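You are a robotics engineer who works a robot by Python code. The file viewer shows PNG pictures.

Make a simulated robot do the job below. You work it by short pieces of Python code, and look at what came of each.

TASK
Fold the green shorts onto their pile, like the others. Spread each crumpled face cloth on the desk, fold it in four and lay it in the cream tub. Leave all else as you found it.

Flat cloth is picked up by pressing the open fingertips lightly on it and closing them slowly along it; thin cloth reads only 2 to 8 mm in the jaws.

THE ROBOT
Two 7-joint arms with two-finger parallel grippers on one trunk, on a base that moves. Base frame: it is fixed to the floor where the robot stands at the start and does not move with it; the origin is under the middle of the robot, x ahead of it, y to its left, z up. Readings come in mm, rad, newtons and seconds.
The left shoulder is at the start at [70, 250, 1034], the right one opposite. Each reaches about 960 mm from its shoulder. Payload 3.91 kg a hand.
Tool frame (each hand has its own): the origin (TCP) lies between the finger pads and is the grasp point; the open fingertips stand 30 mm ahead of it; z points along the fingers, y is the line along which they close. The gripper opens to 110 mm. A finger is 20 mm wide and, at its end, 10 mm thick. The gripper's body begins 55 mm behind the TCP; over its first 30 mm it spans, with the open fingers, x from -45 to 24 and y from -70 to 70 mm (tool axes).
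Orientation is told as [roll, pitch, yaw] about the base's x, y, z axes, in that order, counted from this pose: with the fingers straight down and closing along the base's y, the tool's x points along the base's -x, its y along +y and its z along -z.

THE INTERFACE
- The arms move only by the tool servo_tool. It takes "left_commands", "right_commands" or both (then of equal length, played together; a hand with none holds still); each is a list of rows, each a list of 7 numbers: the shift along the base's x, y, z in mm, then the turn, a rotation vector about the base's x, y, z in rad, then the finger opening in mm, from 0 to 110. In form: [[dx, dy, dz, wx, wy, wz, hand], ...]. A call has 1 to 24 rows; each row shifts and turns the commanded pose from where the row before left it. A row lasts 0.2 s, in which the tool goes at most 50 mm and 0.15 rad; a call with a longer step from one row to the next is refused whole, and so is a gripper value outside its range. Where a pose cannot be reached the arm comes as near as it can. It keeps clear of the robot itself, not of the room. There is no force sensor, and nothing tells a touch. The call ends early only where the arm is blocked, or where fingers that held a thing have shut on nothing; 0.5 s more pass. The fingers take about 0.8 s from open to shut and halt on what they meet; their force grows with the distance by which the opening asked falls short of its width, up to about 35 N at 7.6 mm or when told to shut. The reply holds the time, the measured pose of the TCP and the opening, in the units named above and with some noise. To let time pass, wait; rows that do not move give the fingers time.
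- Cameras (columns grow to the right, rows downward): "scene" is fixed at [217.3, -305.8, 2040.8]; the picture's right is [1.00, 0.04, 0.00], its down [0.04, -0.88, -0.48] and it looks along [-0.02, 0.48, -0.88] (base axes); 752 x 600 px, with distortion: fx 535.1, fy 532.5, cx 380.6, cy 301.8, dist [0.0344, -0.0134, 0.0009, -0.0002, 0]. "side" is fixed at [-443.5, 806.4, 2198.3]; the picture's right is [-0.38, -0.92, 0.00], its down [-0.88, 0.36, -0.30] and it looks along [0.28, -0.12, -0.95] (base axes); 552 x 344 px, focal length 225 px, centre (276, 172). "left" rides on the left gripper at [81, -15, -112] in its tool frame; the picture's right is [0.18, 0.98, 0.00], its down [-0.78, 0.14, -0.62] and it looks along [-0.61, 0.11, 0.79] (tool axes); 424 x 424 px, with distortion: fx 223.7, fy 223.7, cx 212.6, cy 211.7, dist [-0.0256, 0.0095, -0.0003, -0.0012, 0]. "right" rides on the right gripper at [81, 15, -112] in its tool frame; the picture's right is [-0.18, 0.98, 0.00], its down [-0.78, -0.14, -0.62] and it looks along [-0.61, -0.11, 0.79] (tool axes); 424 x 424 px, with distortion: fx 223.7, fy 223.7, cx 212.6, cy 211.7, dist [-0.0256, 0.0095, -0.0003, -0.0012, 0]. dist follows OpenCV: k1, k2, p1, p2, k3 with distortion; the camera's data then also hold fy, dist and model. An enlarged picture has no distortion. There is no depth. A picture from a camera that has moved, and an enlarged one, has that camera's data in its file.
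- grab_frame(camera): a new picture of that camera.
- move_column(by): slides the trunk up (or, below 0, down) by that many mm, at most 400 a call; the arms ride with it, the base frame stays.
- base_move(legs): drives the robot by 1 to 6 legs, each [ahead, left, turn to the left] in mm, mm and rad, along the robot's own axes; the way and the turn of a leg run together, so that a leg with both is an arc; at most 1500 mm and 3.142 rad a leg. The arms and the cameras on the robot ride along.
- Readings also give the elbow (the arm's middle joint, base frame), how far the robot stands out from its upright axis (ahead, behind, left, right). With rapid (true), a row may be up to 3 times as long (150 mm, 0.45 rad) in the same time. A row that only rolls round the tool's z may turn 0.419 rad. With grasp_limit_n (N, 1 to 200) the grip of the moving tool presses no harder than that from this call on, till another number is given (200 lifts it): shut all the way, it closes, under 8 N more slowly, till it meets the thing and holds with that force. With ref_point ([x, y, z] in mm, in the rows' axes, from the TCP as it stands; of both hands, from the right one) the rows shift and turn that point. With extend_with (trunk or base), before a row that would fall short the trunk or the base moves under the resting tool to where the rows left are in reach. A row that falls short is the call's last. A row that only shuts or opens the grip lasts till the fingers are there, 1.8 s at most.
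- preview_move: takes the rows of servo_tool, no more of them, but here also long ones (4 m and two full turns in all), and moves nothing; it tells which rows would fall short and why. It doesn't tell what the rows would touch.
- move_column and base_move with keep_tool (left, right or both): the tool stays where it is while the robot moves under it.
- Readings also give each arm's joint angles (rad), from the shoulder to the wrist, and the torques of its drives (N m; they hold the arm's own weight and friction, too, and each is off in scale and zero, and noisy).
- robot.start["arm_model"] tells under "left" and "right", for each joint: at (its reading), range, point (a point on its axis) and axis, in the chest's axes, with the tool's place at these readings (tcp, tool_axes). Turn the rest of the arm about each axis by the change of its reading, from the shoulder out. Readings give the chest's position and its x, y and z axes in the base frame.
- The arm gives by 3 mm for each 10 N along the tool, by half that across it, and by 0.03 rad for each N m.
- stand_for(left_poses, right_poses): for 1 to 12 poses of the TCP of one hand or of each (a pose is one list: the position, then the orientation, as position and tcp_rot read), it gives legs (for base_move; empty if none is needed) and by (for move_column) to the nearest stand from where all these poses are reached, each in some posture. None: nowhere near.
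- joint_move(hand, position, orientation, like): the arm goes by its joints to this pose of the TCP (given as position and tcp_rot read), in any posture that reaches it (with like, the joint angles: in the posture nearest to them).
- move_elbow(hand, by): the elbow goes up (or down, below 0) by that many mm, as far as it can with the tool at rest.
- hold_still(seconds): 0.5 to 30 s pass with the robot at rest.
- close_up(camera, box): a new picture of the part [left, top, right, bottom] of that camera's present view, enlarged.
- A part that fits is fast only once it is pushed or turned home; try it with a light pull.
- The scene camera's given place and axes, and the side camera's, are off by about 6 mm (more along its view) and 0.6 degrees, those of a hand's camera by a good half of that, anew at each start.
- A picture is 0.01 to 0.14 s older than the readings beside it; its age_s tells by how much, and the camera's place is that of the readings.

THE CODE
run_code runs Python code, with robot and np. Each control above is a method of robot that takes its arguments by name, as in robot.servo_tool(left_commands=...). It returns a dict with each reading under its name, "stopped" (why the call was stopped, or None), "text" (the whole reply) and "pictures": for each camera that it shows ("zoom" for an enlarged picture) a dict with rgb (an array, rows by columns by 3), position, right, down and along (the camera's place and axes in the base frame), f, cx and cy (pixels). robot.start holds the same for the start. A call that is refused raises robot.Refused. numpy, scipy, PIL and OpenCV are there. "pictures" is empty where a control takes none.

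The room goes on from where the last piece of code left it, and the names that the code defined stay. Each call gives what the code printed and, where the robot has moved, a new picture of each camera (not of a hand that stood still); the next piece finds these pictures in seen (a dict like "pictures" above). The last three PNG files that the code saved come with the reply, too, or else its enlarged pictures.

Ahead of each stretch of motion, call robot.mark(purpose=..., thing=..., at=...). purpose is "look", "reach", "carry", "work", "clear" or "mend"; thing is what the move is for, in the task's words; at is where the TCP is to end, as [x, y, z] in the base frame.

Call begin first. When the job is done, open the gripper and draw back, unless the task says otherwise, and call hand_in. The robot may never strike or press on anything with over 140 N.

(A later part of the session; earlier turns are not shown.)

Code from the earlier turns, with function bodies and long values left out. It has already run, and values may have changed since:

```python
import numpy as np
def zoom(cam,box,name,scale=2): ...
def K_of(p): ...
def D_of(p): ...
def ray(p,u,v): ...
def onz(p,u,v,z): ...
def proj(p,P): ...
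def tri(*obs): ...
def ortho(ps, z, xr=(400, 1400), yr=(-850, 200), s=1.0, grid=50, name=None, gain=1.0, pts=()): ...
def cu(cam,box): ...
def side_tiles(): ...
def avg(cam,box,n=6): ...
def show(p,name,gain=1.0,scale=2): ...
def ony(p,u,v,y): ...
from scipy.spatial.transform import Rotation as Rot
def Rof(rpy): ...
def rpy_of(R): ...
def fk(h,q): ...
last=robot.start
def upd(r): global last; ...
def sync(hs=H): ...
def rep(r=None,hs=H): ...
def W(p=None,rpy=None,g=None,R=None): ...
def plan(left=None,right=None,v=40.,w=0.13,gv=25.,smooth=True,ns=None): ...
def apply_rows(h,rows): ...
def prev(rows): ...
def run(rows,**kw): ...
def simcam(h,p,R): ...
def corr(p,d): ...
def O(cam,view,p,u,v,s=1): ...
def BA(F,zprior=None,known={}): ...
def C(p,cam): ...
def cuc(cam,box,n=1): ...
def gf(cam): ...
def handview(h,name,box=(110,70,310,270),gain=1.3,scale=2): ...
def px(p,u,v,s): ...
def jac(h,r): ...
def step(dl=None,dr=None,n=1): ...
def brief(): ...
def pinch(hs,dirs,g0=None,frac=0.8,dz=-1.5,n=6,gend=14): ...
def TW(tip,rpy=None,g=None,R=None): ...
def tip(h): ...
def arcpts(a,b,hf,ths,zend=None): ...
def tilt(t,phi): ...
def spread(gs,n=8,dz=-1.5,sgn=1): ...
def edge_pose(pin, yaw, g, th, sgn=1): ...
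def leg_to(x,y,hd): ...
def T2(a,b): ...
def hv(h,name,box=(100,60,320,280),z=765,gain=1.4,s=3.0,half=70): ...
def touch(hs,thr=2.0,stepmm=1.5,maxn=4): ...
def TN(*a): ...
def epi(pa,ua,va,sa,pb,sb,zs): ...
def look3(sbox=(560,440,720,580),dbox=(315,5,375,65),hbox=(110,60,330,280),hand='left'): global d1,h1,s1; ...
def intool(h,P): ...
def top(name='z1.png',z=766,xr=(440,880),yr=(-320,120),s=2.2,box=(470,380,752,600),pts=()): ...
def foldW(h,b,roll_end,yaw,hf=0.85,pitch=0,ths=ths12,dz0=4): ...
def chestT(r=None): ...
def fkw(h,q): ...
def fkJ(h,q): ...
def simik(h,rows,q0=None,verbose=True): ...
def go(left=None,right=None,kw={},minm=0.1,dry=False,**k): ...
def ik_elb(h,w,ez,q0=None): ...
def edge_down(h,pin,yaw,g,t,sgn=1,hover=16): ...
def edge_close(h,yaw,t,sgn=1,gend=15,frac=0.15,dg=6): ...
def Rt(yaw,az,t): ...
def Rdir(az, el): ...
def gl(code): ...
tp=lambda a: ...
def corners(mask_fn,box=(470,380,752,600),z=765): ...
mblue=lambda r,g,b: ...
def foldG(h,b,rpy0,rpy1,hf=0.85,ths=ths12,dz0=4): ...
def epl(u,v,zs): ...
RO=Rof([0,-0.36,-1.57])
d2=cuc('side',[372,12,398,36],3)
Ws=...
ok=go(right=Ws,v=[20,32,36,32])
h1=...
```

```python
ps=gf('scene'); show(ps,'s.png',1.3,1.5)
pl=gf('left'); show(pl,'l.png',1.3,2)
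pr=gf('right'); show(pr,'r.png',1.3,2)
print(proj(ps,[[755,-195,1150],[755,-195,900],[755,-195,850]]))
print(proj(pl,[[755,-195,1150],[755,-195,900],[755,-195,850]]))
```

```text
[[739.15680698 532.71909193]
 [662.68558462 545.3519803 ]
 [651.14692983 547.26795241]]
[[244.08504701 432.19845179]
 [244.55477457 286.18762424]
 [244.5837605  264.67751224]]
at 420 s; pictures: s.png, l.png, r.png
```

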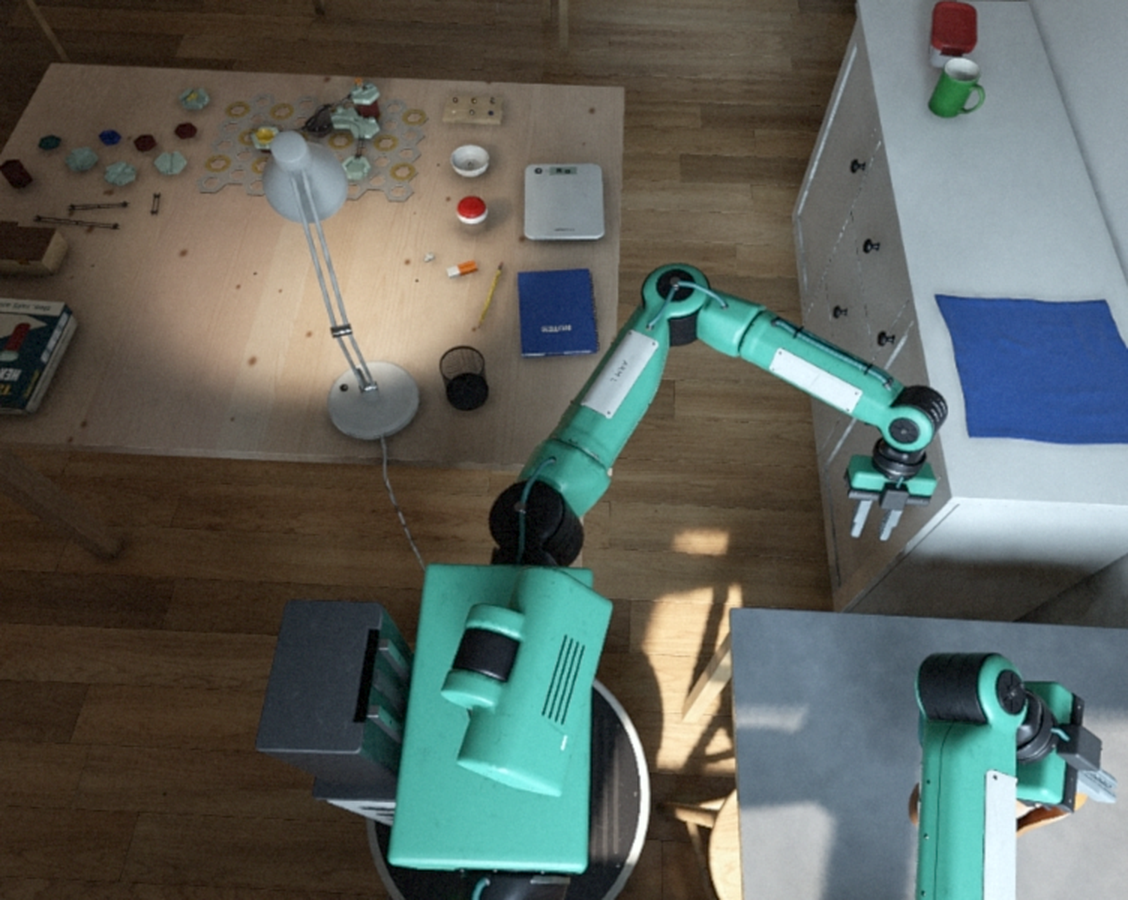

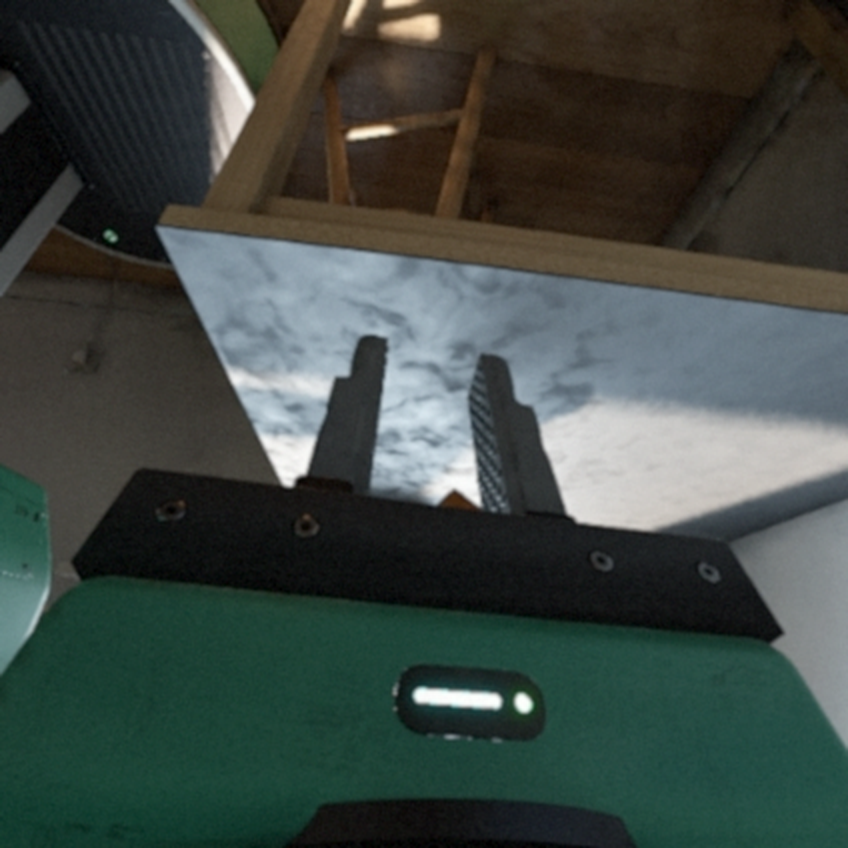

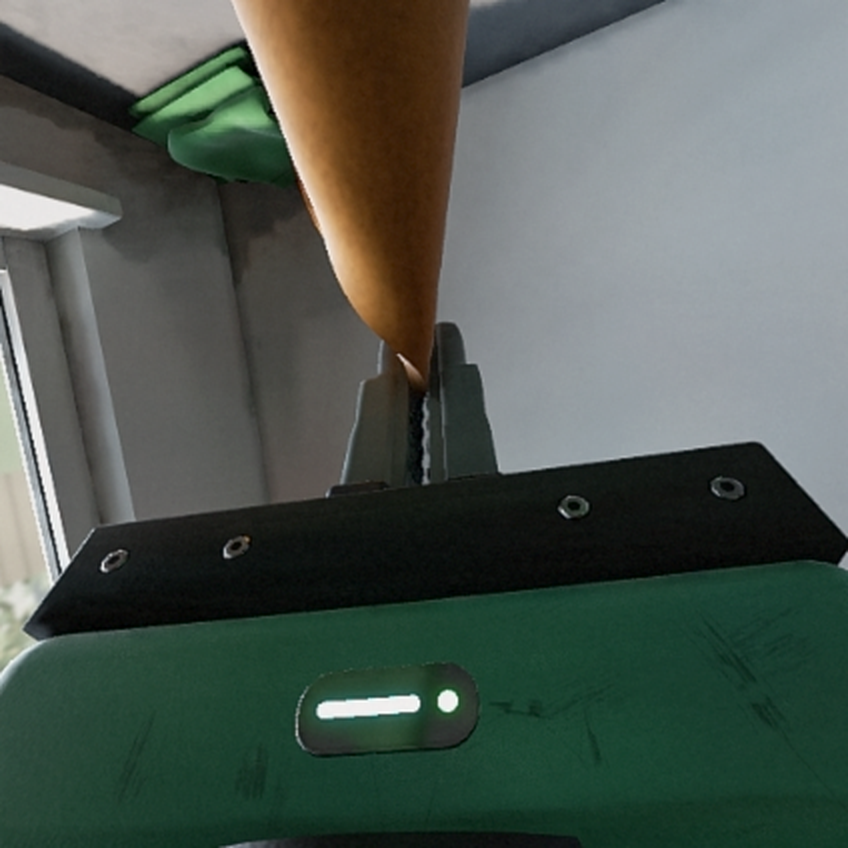

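```python
p1=cuc('scene',[590,480,752,600],3); show(p1,'s.png',1.3,1.5)
p2=cuc('side',[315,0,385,60],3); show(p2,'d.png',1.3,1.5)
print(p1['rgb'].shape,p2['rgb'].shape)
print(rep.__doc__, last['right_joints'] if 'right_joints' in last else last.keys())
```

```text
(599, 752, 3) (344, 552, 3)
None dict_keys(['stopped', 'text', 'time_s', 'left_position', 'left_tcp_rot', 'left_finger_gap', 'left_joint angles', 'left_joint torques', 'left_elbow', 'right_position', 'right_tcp_rot', 'right_finger_gap', 'right_joint angles', 'right_joint torques', 'right_elbow', "right joints allow a turn about the tool's z of", 'trunk travel left (down, up)', 'robot x, y, heading', 'stands out', 'chest position', 'chest axes', 'pictures'])
at 420 s; pictures: s.png, d.png
```

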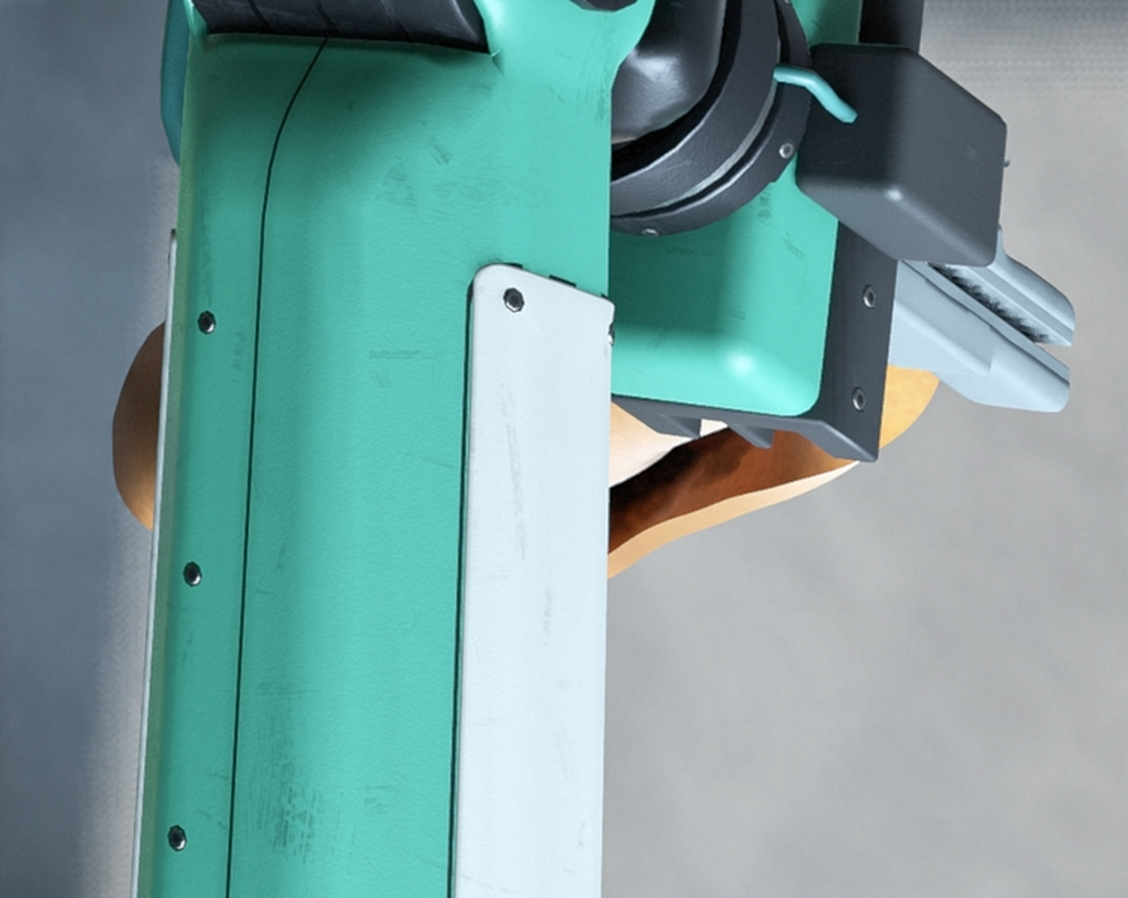

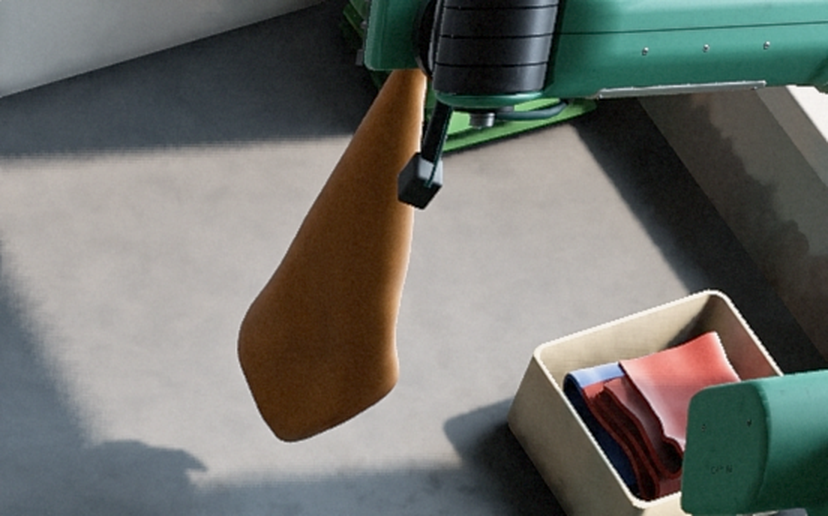

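```python
for (u,v) in [(112,430),(152,527),(610,577),(610,552),(857,462),(700,438),(610,490)]:
    print((u,v),[onz(p1,*px(p1,u,v,1.5),z).round().tolist() for z in (900,1000,1100)])
for (u,v) in [(290,441),(238,340),(398,380)]:
    print((u,v),[(onz(p2,*px(p2,u,v,1.5),z).round().tolist(), round(float(np.linalg.norm(onz(p2,*px(p2,u,v,1.5),z)-[755,-195,1150])))) for z in (800,850,900)])
go(left=[TW([770,10,925],R=Rdir(-1.65,0),g=28)],right=[TW([715,-225,1150],[0,-1.0,1.0],0)],dry=True)
```

```text
(112, 430) [[649.0, -185.0, 900.0], [611.0, -195.0, 1000.0], [573.0, -205.0, 1100.0]]
(152, 527) [[656.0, -209.0, 900.0], [617.0, -217.0, 1000.0], [578.0, -225.0, 1100.0]]
(610, 577) [[778.0, -216.0, 900.0], [729.0, -224.0, 1000.0], [679.0, -231.0, 1100.0]]
(610, 552) [[780.0, -210.0, 900.0], [730.0, -218.0, 1000.0], [681.0, -226.0, 1100.0]]
(857, 462) [[853.0, -184.0, 900.0], [797.0, -195.0, 1000.0], [741.0, -205.0, 1100.0]]
(700, 438) [[811.0, -180.0, 900.0], [758.0, -191.0, 1000.0], [706.0, -201.0, 1100.0]]
(610, 490) [[783.0, -194.0, 900.0], [733.0, -204.0, 1000.0], [683.0, -213.0, 1100.0]]
(290, 441) [([717.0, -169.0, 800.0], 353), ([675.0, -134.0, 850.0], 316), ([634.0, -99.0, 900.0], 294)]
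(238, 340) [([842.0, -178.0, 800.0], 361), ([796.0, -143.0, 850.0], 307), ([750.0, -108.0, 900.0], 265)]
(398, 380) [([743.0, -294.0, 800.0], 364), ([701.0, -255.0, 850.0], 311), ([658.0, -215.0, 900.0], 269)]
 sim left: margins [ 1.15  1.13  0.83  0.84 -0.11  0.63  1.36] q_end [ 1.29  0.73 -1.38  1.21  2.97 -1.19 -1.64] elbow_end [449. 377. 954.] min y 377 min z 954
 sim right: margins [ 0.91  0.8   1.01  0.62  0.77  0.34 -0.1 ] q_end [ 1.81  0.84 -1.27  1.78 -1.33  1.   -3.1 ] elbow_end [ 428. -659. 1111.] min y -659 min z 1111
NOT RUN: every row is in reach (limit warning)
at 420 s; pictures: scene, side
```

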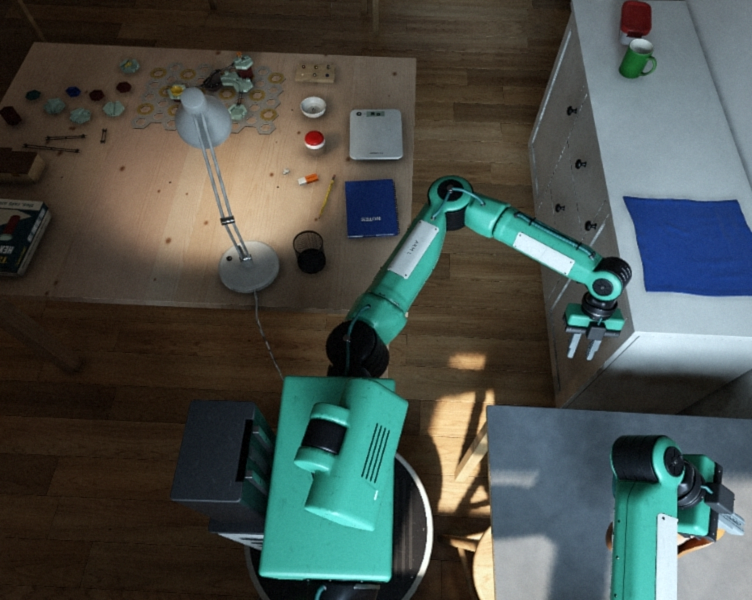

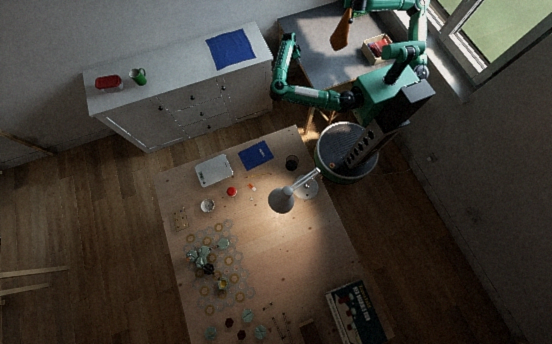

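```python
print(last['left_joint angles'],last['right_joint angles'])
for tp_,az,el in [([770,10,925],-1.65,-0.2),([740,0,925],-1.8,0),([740,0,925],-2.0,0),([740,0,925],-1.8,-0.2),([740,-100,925],-1.8,0),([740,-150,925],-2.0,0),([740,-150,925],-1.8,-0.2),([700,-150,925],-2.1,0)]:
    rows=plan(left=[TW(tp_,R=Rdir(az,el),g=28)]); mg,E,Q=simik('left',rows['left'],verbose=False); print(tp_,az,el,mg.round(2),Q[-1].round(2),E[-1].round())
for tp_,r in [([715,-225,1150],[0,-1.0,0.7]),([715,-225,1150],[0,-1.2,1.0]),([715,-225,1150],[0,-0.7,1.0]),([680,-260,1150],[0,-1.0,0.8]),([715,-225,1150],[0,-1.4,1.0])]:
    rows=plan(right=[TW(tp_,r,g=0)]); mg,E,Q=simik('right',rows['right'],verbose=False); print(tp_,r,mg.round(2),Q[-1].round(2),E[-1].round())
```

```text
[1.859, 1.103, -1.751, 1.731, 2.053, -1.421, -1.054] [2.079, 0.333, -1.571, 1.682, -2.086, 1.766, -1.569]
[770, 10, 925] -1.65 -0.2 [1.16 1.15 0.84 0.85 0.05 0.64 1.48] [ 1.39  0.74 -1.44  1.25  2.81 -1.16 -1.52] [452. 382. 984.]
[740, 0, 925] -1.8 0 [ 1.15  1.11  0.84  0.84 -0.12  0.63  1.35] [ 1.31  0.71 -1.41  1.21  2.98 -1.31 -1.65] [455. 370. 958.]
[740, 0, 925] -2.0 0 [ 1.16  0.98  0.84  0.85 -0.11  0.42  1.34] [ 1.35  0.58 -1.44  1.    2.98 -1.59 -1.66] [486. 329. 963.]
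[740, 0, 925] -1.8 -0.2 [1.16 1.12 0.84 0.85 0.04 0.63 1.45] [ 1.4   0.72 -1.46  1.25  2.83 -1.28 -1.55] [458. 375. 986.]
[740, -100, 925] -1.8 0 [ 1.15  0.97  0.84  0.83 -0.05  0.64  1.4 ] [ 1.28  0.56 -1.36  1.24  2.91 -1.15 -1.6 ] [484. 323. 941.]
[740, -150, 925] -2.0 0 [ 1.16  0.76  0.84  0.84 -0.03  0.63  1.39] [ 1.32  0.36 -1.38  1.01  2.9  -1.38 -1.61] [520. 249. 945.]
[740, -150, 925] -1.8 -0.2 [1.15 0.89 0.84 0.83 0.14 0.65 1.56] [ 1.37  0.49 -1.41  1.26  2.72 -1.07 -1.45] [505. 297. 969.]
[700, -150, 925] -2.1 0 [ 1.16  0.8   0.84  0.83 -0.05  0.6   1.39] [ 1.32  0.4  -1.41  1.11  2.91 -1.4  -1.61] [515. 262. 946.]
[715, -225, 1150] [0, -1.0, 0.7] [0.9  0.8  1.01 0.59 0.77 0.33 0.39] [ 1.9   0.83 -1.35  1.9  -1.66  1.03 -2.61] [ 424. -656. 1135.]
[715, -225, 1150] [0, -1.2, 1.0] [ 0.91  0.81  1.01  0.55  0.73  0.35 -0.11] [ 1.78  0.92 -1.32  1.87 -1.34  0.72 -3.11] [ 407. -682. 1097.]
[715, -225, 1150] [0, -0.7, 1.0] [ 0.9   0.8   1.01  0.72  0.79  0.33 -0.1 ] [ 1.88  0.69 -1.26  1.62 -1.3   1.35 -3.1 ] [ 458. -616. 1142.]
[680, -260, 1150] [0, -1.0, 0.8] [0.9  0.82 1.01 0.52 0.77 0.34 0.22] [ 1.89  0.96 -1.31  1.97 -1.5   1.01 -2.79] [ 389. -691. 1120.]
[715, -225, 1150] [0, -1.4, 1.0] [ 0.91  0.81  1.    0.49  0.65  0.35 -0.15] [ 1.81  0.99 -1.47  1.94 -1.31  0.4  -3.16] [ 386. -698. 1098.]
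at 420 s; pictures: none, as the robot has not moved
```

```python
robot.mark(purpose='reach',thing='orange face cloth',at=[750,30,937])
go(left=[TW([745,0,930],R=Rdir(-1.75,-0.25),g=28)],right=[TW([690,-235,1150],[0,-1.0,0.8],0)],w=0.12)
robot.hold_still(seconds=0.8)
p1=cuc('scene',[570,470,752,600],2); show(p1,'s.png',1.3,1.5)
p2=cuc('side',[320,5,390,65],2); show(p2,'d.png',1.3,1.5)
pl=cuc('left',[90,40,330,280]); show(pl,'l.png',1.4,2)
```

```text
sim left: margins [1.14 1.14 0.83 0.84 0.08 0.62 1.5 ] q_end [ 1.43  0.74 -1.47  1.29  2.78 -1.22 -1.5 ] elbow_end [454. 381. 994.] min y 381 min z 994
NOT RUN: every row is in reach (limit warning)
at 422 s; pictures: scene, side, s.png, d.png, l.png
```

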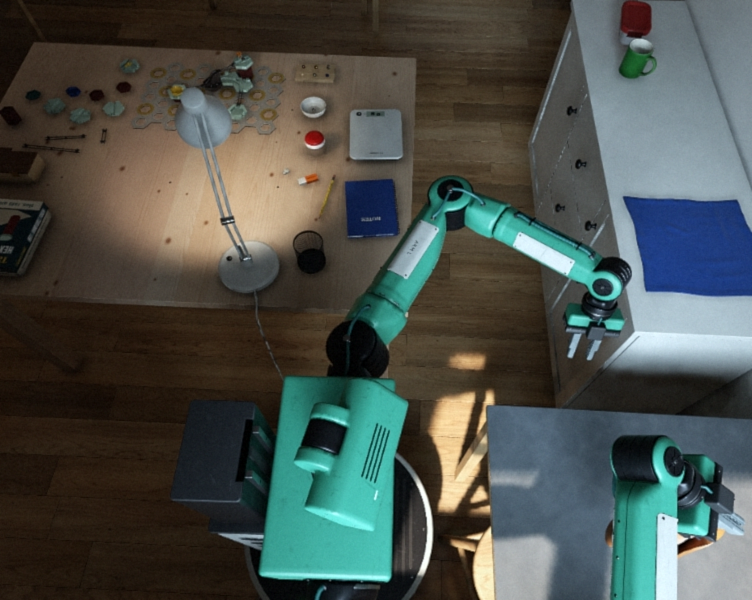

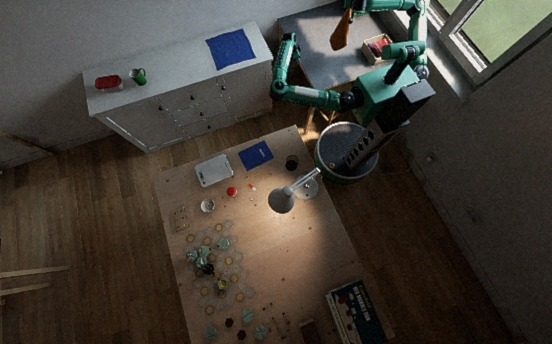

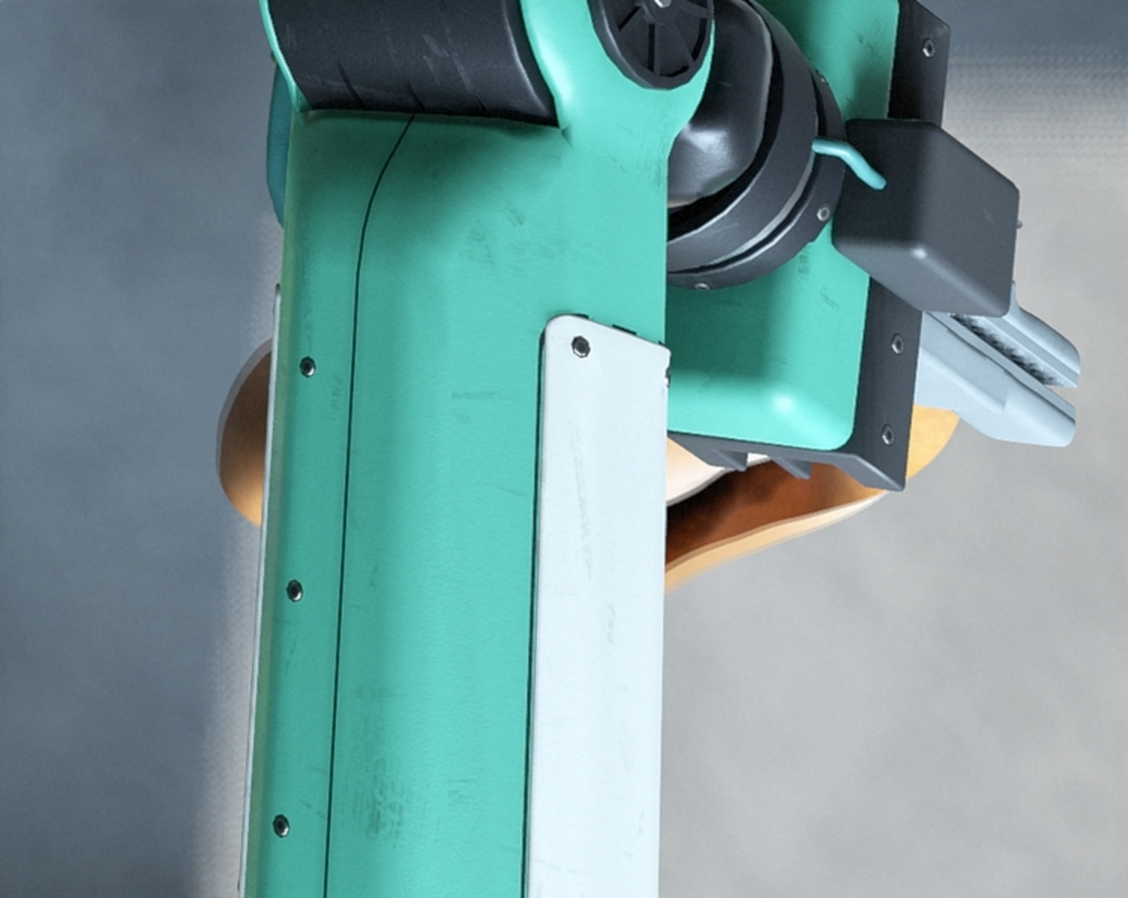

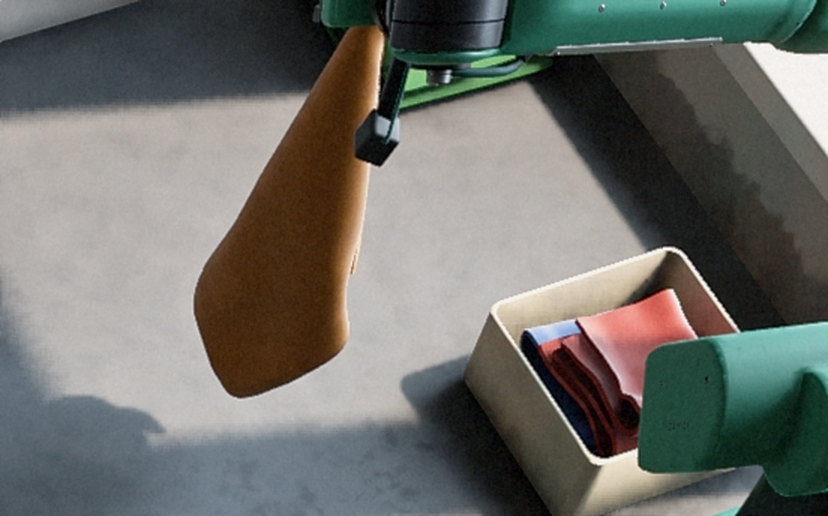

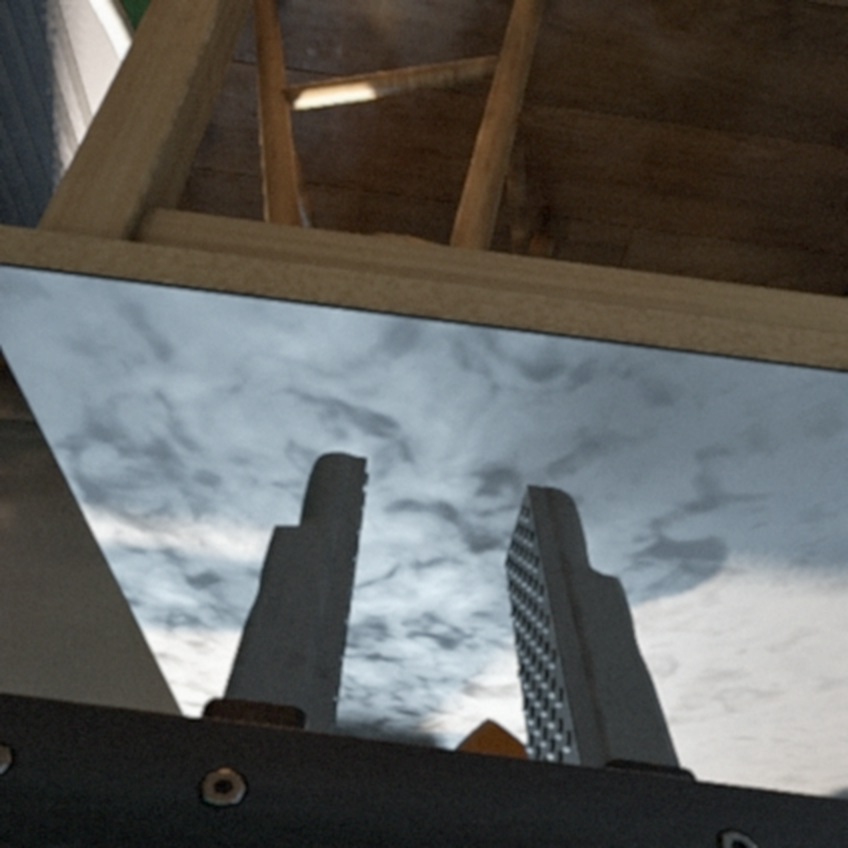

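```python
robot.mark(purpose='reach',thing='orange face cloth',at=[750,30,937])
ok=go(left=[TW([745,0,930],R=Rdir(-1.75,-0.28),g=28)],right=[TW([690,-235,1150],[0,-1.0,0.8],0)],w=0.12,minm=0.05)
if ok is not False:
    robot.hold_still(seconds=0.8)
    p1=cuc('scene',[570,470,752,600],2); show(p1,'s.png',1.3,1.5)
    p2=cuc('side',[320,5,390,65],2); show(p2,'d.png',1.3,1.5)
    pl=cuc('left',[90,40,330,280]); show(pl,'l.png',1.4,2)
```

```text
at 429 s; pictures: scene, right, left, side, s.png, d.png, l.png
```

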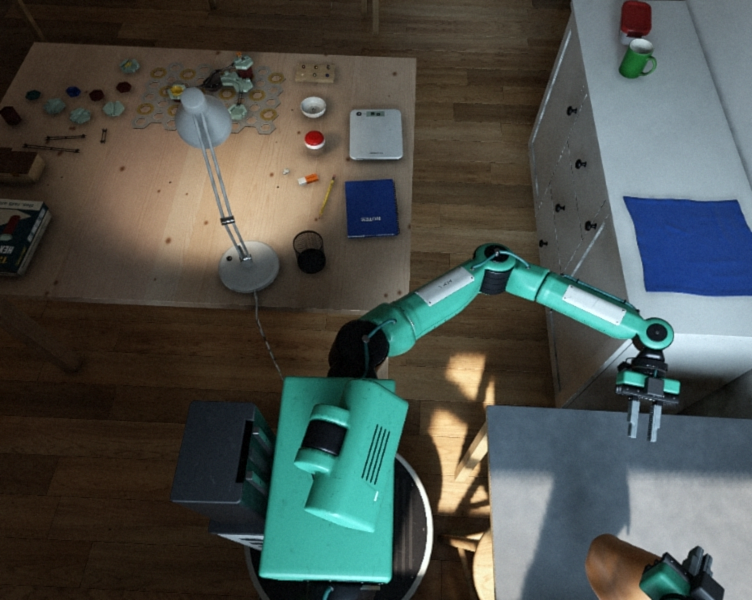

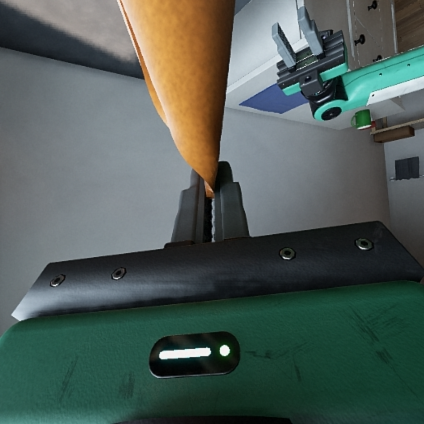

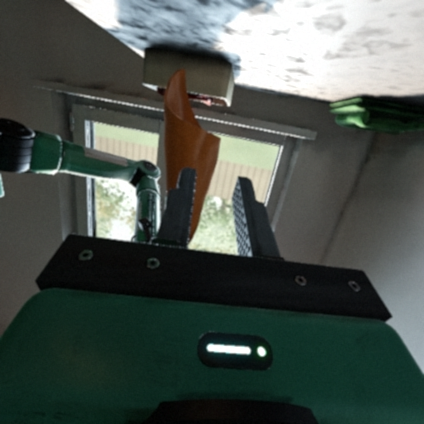

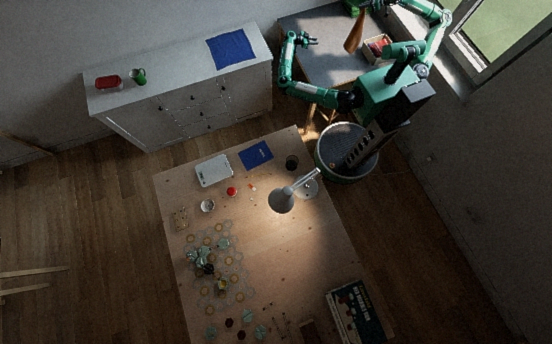

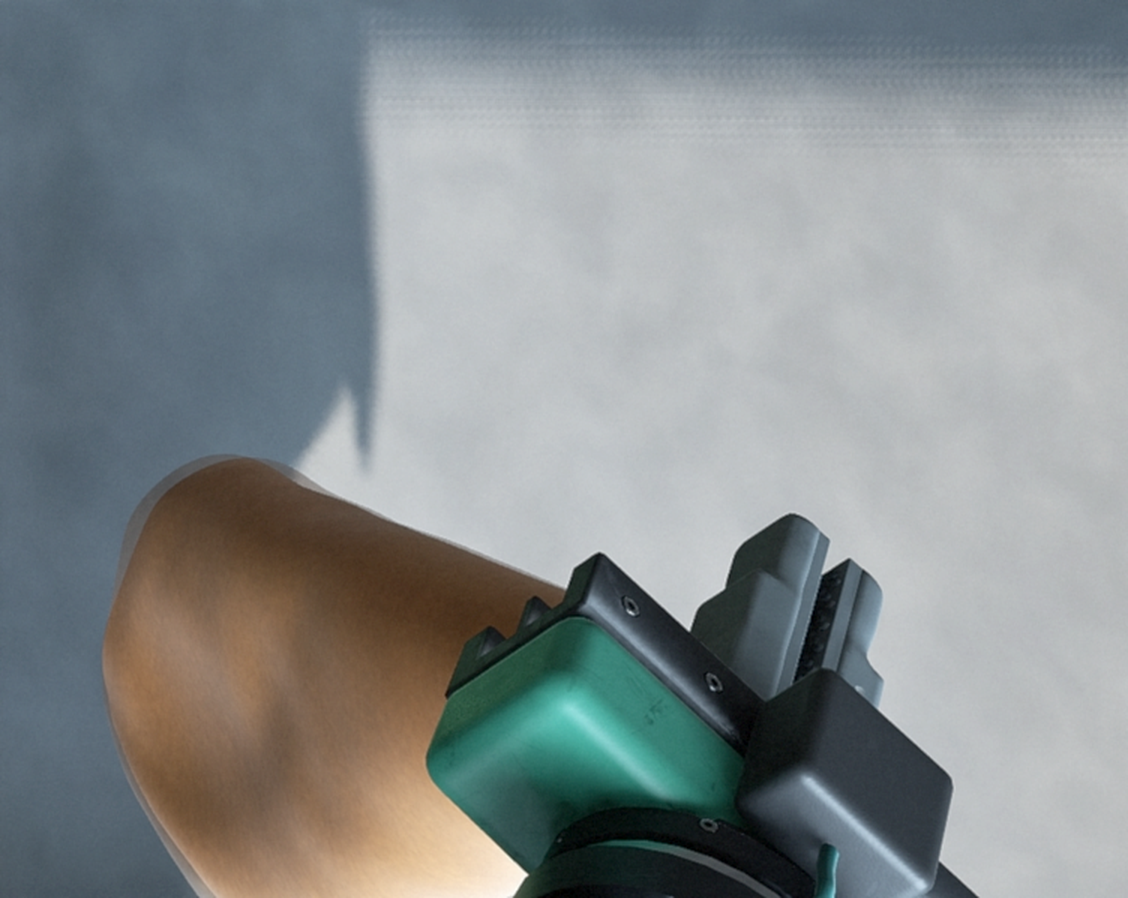

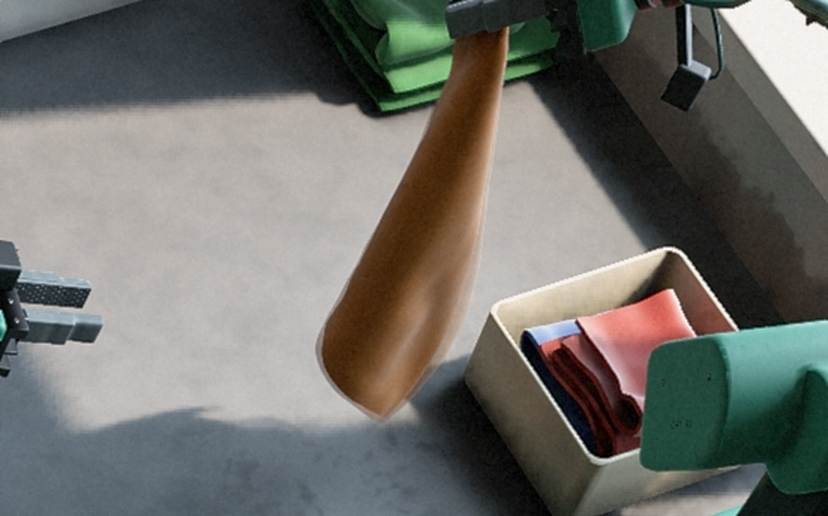

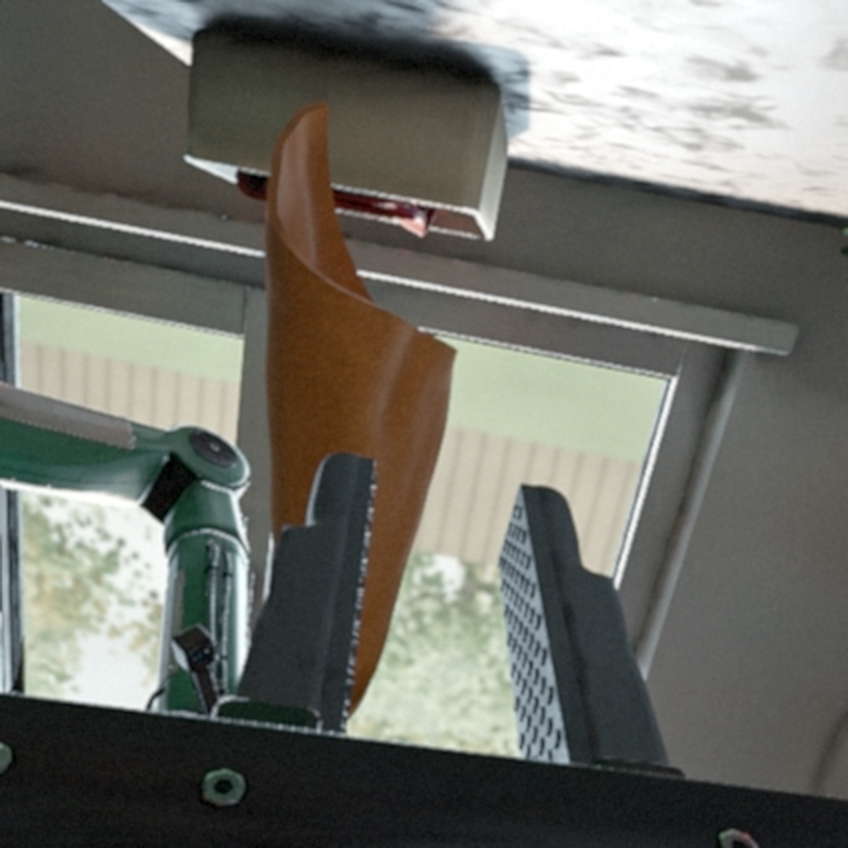

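```python
robot.hold_still(seconds=2.0)
pl=cuc('left',[150,60,250,200]); show(pl,'l.png',1.6,2)
pr=cuc('right',[100,0,260,200]); show(pr,'r.png',1.2,2)
p1=cuc('scene',[570,500,752,600],1); show(p1,'s.png',1.3,1.5)
p2=cuc('side',[335,5,375,60],1)
```

```text
at 432 s; pictures: scene, side, l.png, r.png, s.png
```

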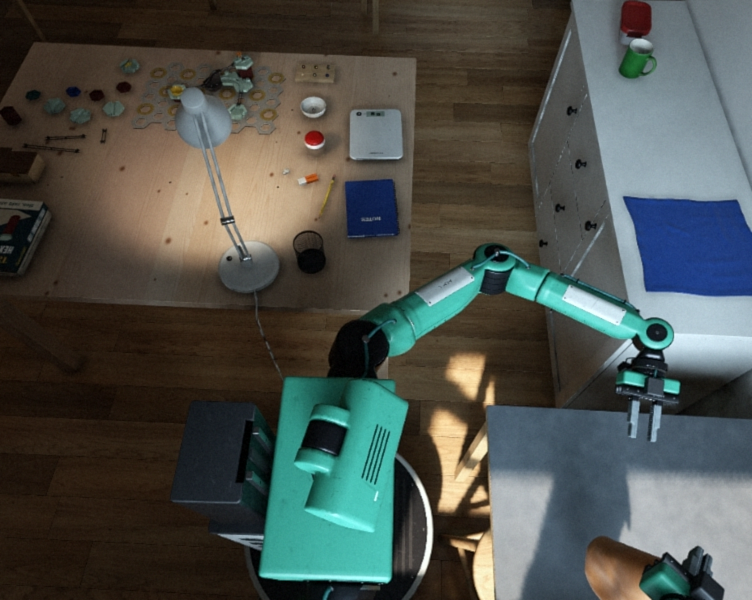

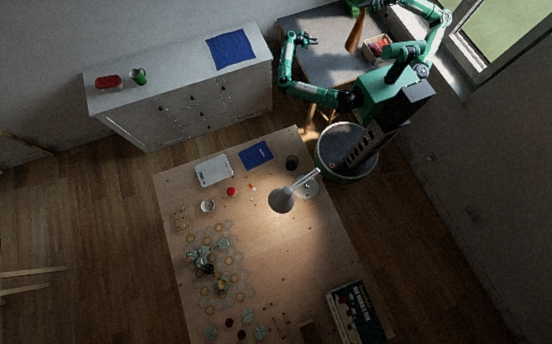

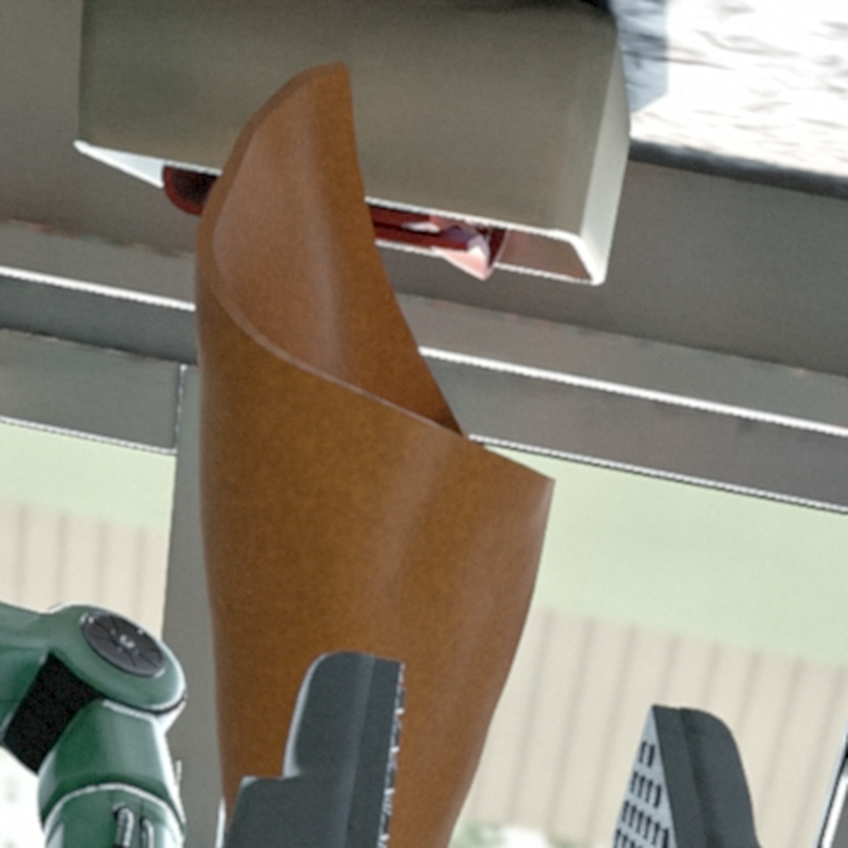

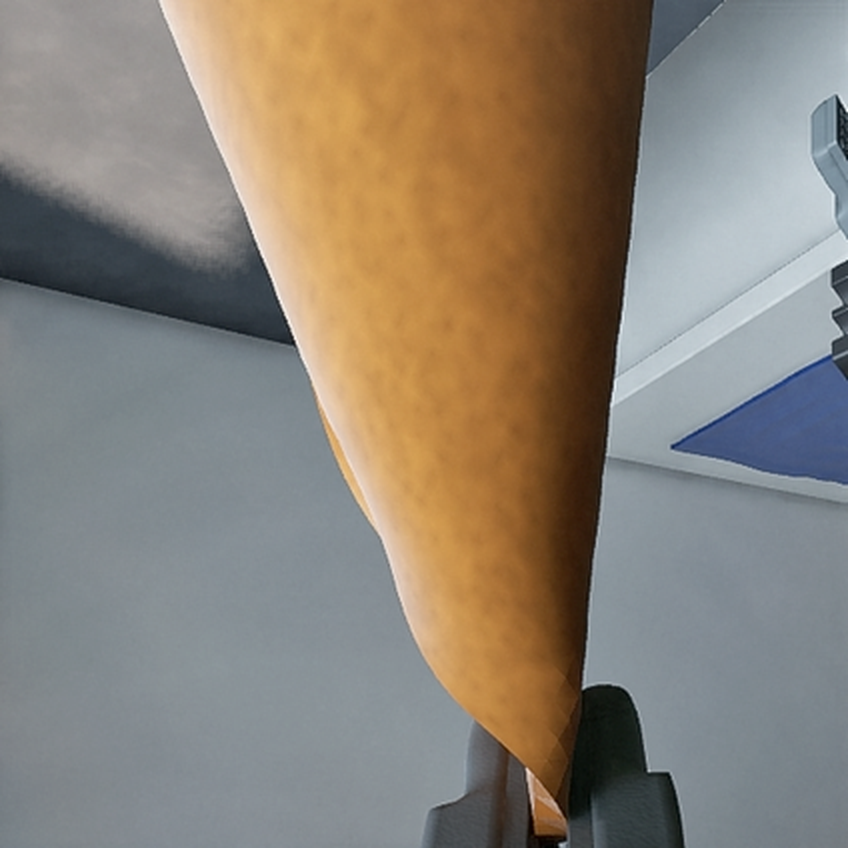

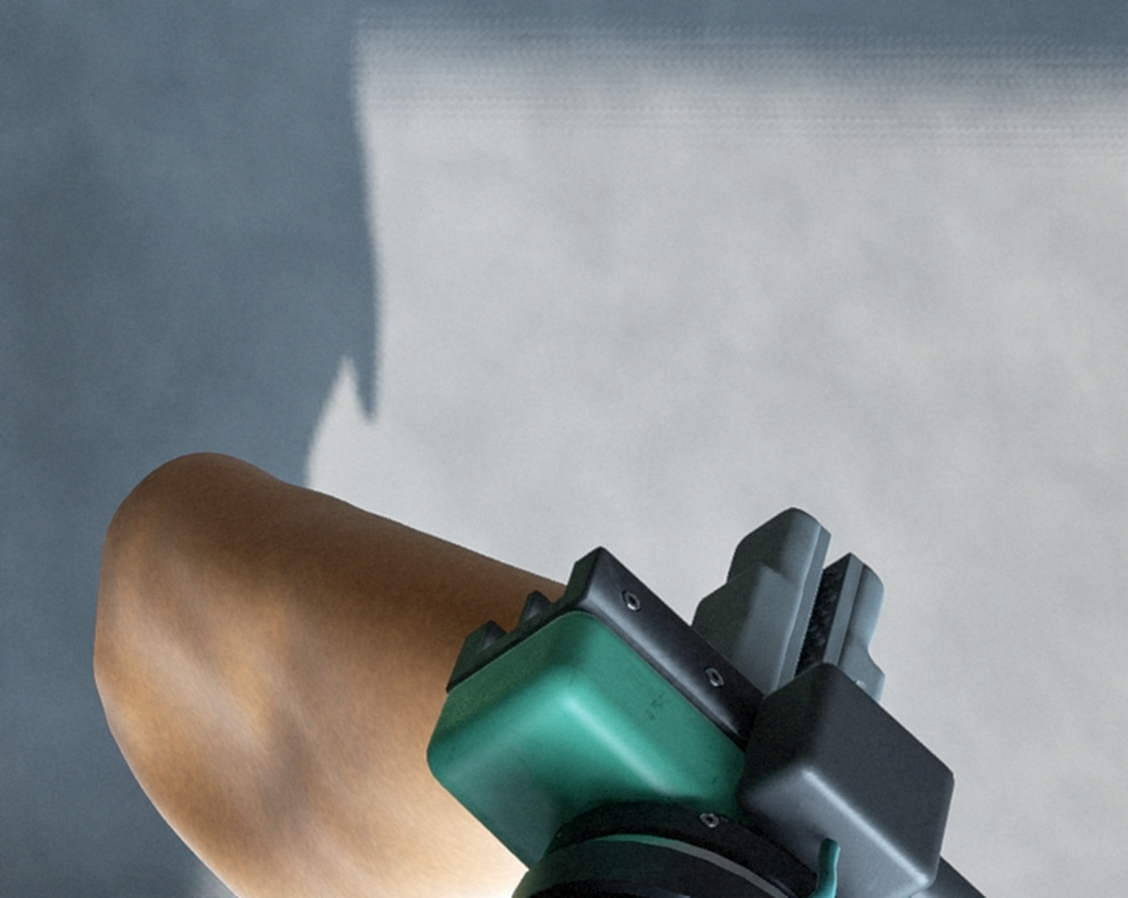

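```python
pS=cuc('side',[320,5,390,65],1); show(pS,'d.png',1.3,1.5)
sh=onz(pS,*px(pS,402,381,1.5),762); rim=onz(pS,*px(pS,494,305,1.5),832); print('tub shadow',sh.round(),'rim',rim.round())
sun=(rim-sh); sun/=sun[2]; print('sun',sun)
cs=onz(p1,*px(p1,371,423,1.5),762); print('corner shadow',cs.round(), 'notch',onz(p1,*px(p1,346,357,1.5),762).round())
o,d=ray(pl,*px(pl,553,480,2))
A=np.c_[d,-sun]; t=np.linalg.lstsq(A,cs-o,rcond=None)[0]; print('C2',(o+d*t[0]).round(),(cs+sun*t[1]).round(), 'dist',np.linalg.norm(o+d*t[0]-tip('right')))
for y in (-170,-200,-230,-260,-290):
    print(y,[ (lambda o,d:(o+d*(y-o[1])/d[1]).round().tolist())(*ray(pl,*px(pl,u,v,2))) for (u,v) in [(553,480),(465,435),(350,385),(215,270),(340,65)]])
print('scene sil',[onz(p1,*px(p1,u,v,1.5),z).round().tolist() for (u,v,z) in [(200,453,885),(300,485,895),(300,485,930),(95,650,830),(235,897,880)]])
```

```text
tub shadow [ 712. -340.  762.] rim [ 702. -403.  832.]
sun [-0.14168046 -0.90408988  1.        ]
corner shadow [ 754. -157.  762.] notch [ 749. -136.  762.]
C2 [ 723. -293.  912.] [ 733. -294.  913.] dist 246.76305824643595
-170 [[732.0, -170.0, 906.0], [709.0, -170.0, 900.0], [681.0, -170.0, 894.0], [647.0, -170.0, 875.0], [670.0, -170.0, 830.0]]
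-200 [[729.0, -200.0, 907.0], [705.0, -200.0, 901.0], [674.0, -200.0, 894.0], [637.0, -200.0, 874.0], [662.0, -200.0, 825.0]]
-230 [[727.0, -230.0, 909.0], [701.0, -230.0, 902.0], [667.0, -230.0, 895.0], [627.0, -230.0, 872.0], [654.0, -230.0, 820.0]]
-260 [[725.0, -260.0, 911.0], [697.0, -260.0, 903.0], [661.0, -260.0, 895.0], [617.0, -260.0, 871.0], [647.0, -260.0, 814.0]]
-290 [[723.0, -290.0, 912.0], [693.0, -290.0, 904.0], [654.0, -290.0, 896.0], [607.0, -290.0, 870.0], [639.0, -290.0, 809.0]]
scene sil [[647.0, -182.0, 885.0], [673.0, -191.0, 895.0], [659.0, -195.0, 930.0], [625.0, -237.0, 830.0], [641.0, -304.0, 880.0]]
at 432 s; pictures: d.png
```

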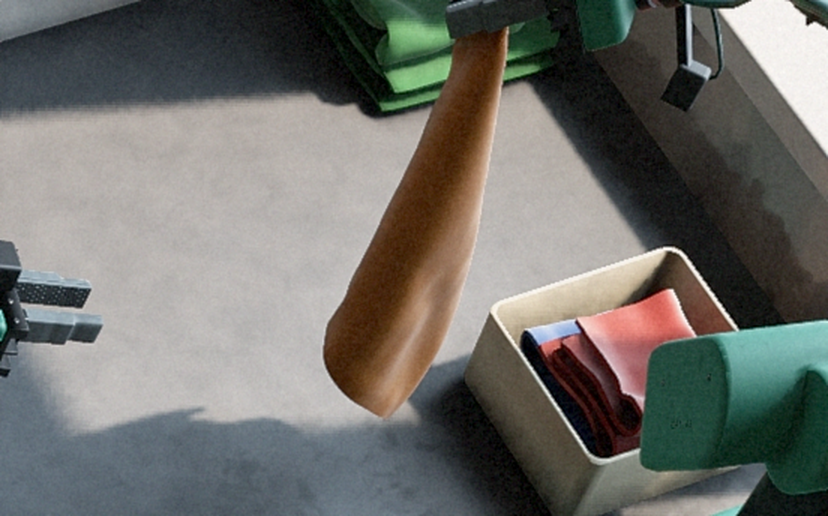

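```python
def Rroll(az,el,roll): # fingers along (az,el); camera below, then rolled about the fingers so the camera goes to the fingers' left
    R=Rdir(az,el); return Rot.from_rotvec(R[:,2]*roll).as_matrix()@R
Rr=Rroll(-0.7,0.0,0.6); print(Rr.round(2), 'D',(Rr@[0.93,0,-0.34]).round(2))
for tr,azr,elr,ro in [([850,-230,1150],-0.7,0,0.6),([850,-260,1150],-0.8,0,0.6),([850,-260,1150],-0.7,0.2,0.4),([820,-260,1150],-0.7,0.1,0.5)]:
    rows=plan(right=[TW(tr,R=Rroll(azr,elr,ro),g=0)]); mg,E,Q=simik('right',rows['right'],verbose=False); print(tr,azr,elr,ro,mg.round(2),Q[-1].round(2),E[-1].round(),E[:,2].min().round())
for tl,az,el in [([670,-185,930],-0.35,-0.25),([670,-185,930],-0.35,-0.4),([650,-150,930],-0.5,-0.3),([660,-230,930],0,-0.3)]:
    rows=plan(left=[TW(tl,R=Rdir(az,el),g=28)]); mg,E,Q=simik('left',rows['left'],verbose=False); print(tl,az,el,mg.round(2),Q[-1].round(2),E[-1].round(),E[:,2].min().round(),'maxstep',np.abs(np.diff(Q,axis=0)).max(0).round(2))
print(last['stands out'])
```

```text
[[ 0.36  0.53  0.76]
 [ 0.43  0.63 -0.64]
 [-0.83  0.56 -0.  ]] D [ 0.08  0.62 -0.77]
[850, -230, 1150] -0.7 0 0.6 [ 1.08  0.59  1.05  0.48 -0.17  0.06  0.45] [ 1.74  0.19 -1.52  1.41 -3.03  1.94 -1.09] [ 546. -430. 1106.] 1106.0
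[850, -260, 1150] -0.8 0 0.6 [ 1.08  0.61  1.04  0.48 -0.18  0.01  0.44] [ 1.74  0.21 -1.53  1.38 -3.04  2.   -1.09] [ 544. -437. 1107.] 1107.0
[850, -260, 1150] -0.7 0.2 0.4 [ 1.08  0.67  1.    0.47 -0.39  0.1   0.43] [ 1.7   0.27 -1.57  1.49 -3.25  1.91 -1.29] [ 543. -463. 1087.] 1087.0
[820, -260, 1150] -0.7 0.1 0.5 [ 1.08  0.69  1.02  0.44 -0.27  0.01  0.44] [ 1.73  0.29 -1.55  1.59 -3.13  2.   -1.19] [ 539. -471. 1100.] 1100.0
[670, -185, 930] -0.35 -0.25 [ 0.66  0.36  0.02  0.34 -0.6   0.82  1.69] [ 2.3  -0.04 -2.41  2.16  3.46  1.19 -0.58] [ 458.   93. 1293.] 966.0 maxstep [0.43 0.24 0.57 0.14 0.32 0.46 0.31]
[670, -185, 930] -0.35 -0.4 [ 0.41  0.14 -0.08  0.36 -0.68  0.95  1.7 ] [ 2.56 -0.26 -2.55  2.14  3.54  0.85 -0.29] [ 377.   11. 1349.] 969.0 maxstep [0.47 0.32 0.63 0.14 0.36 0.5  0.37]
[650, -150, 930] -0.5 -0.3 [ 0.59  0.46 -0.03  0.24 -0.37  0.95  1.69] [ 2.38  0.06 -2.52  2.27  3.23  1.05 -0.5 ] [ 439.  136. 1315.] 967.0 maxstep [0.48 0.27 0.63 0.15 0.33 0.49 0.34]
[660, -230, 930] 0 -0.3 [ 0.57  0.06  0.01  0.37 -1.21  0.75  1.69] [ 2.4  -0.34 -2.3   1.96  4.08  1.26 -0.58] [ 414.  -25. 1301.] 967.0 maxstep [0.44 0.22 0.57 0.13 0.32 0.44 0.31]
[750.0, 290.0, 580.0, 620.0]
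at 432 s; pictures: none, as the robot has not moved
```

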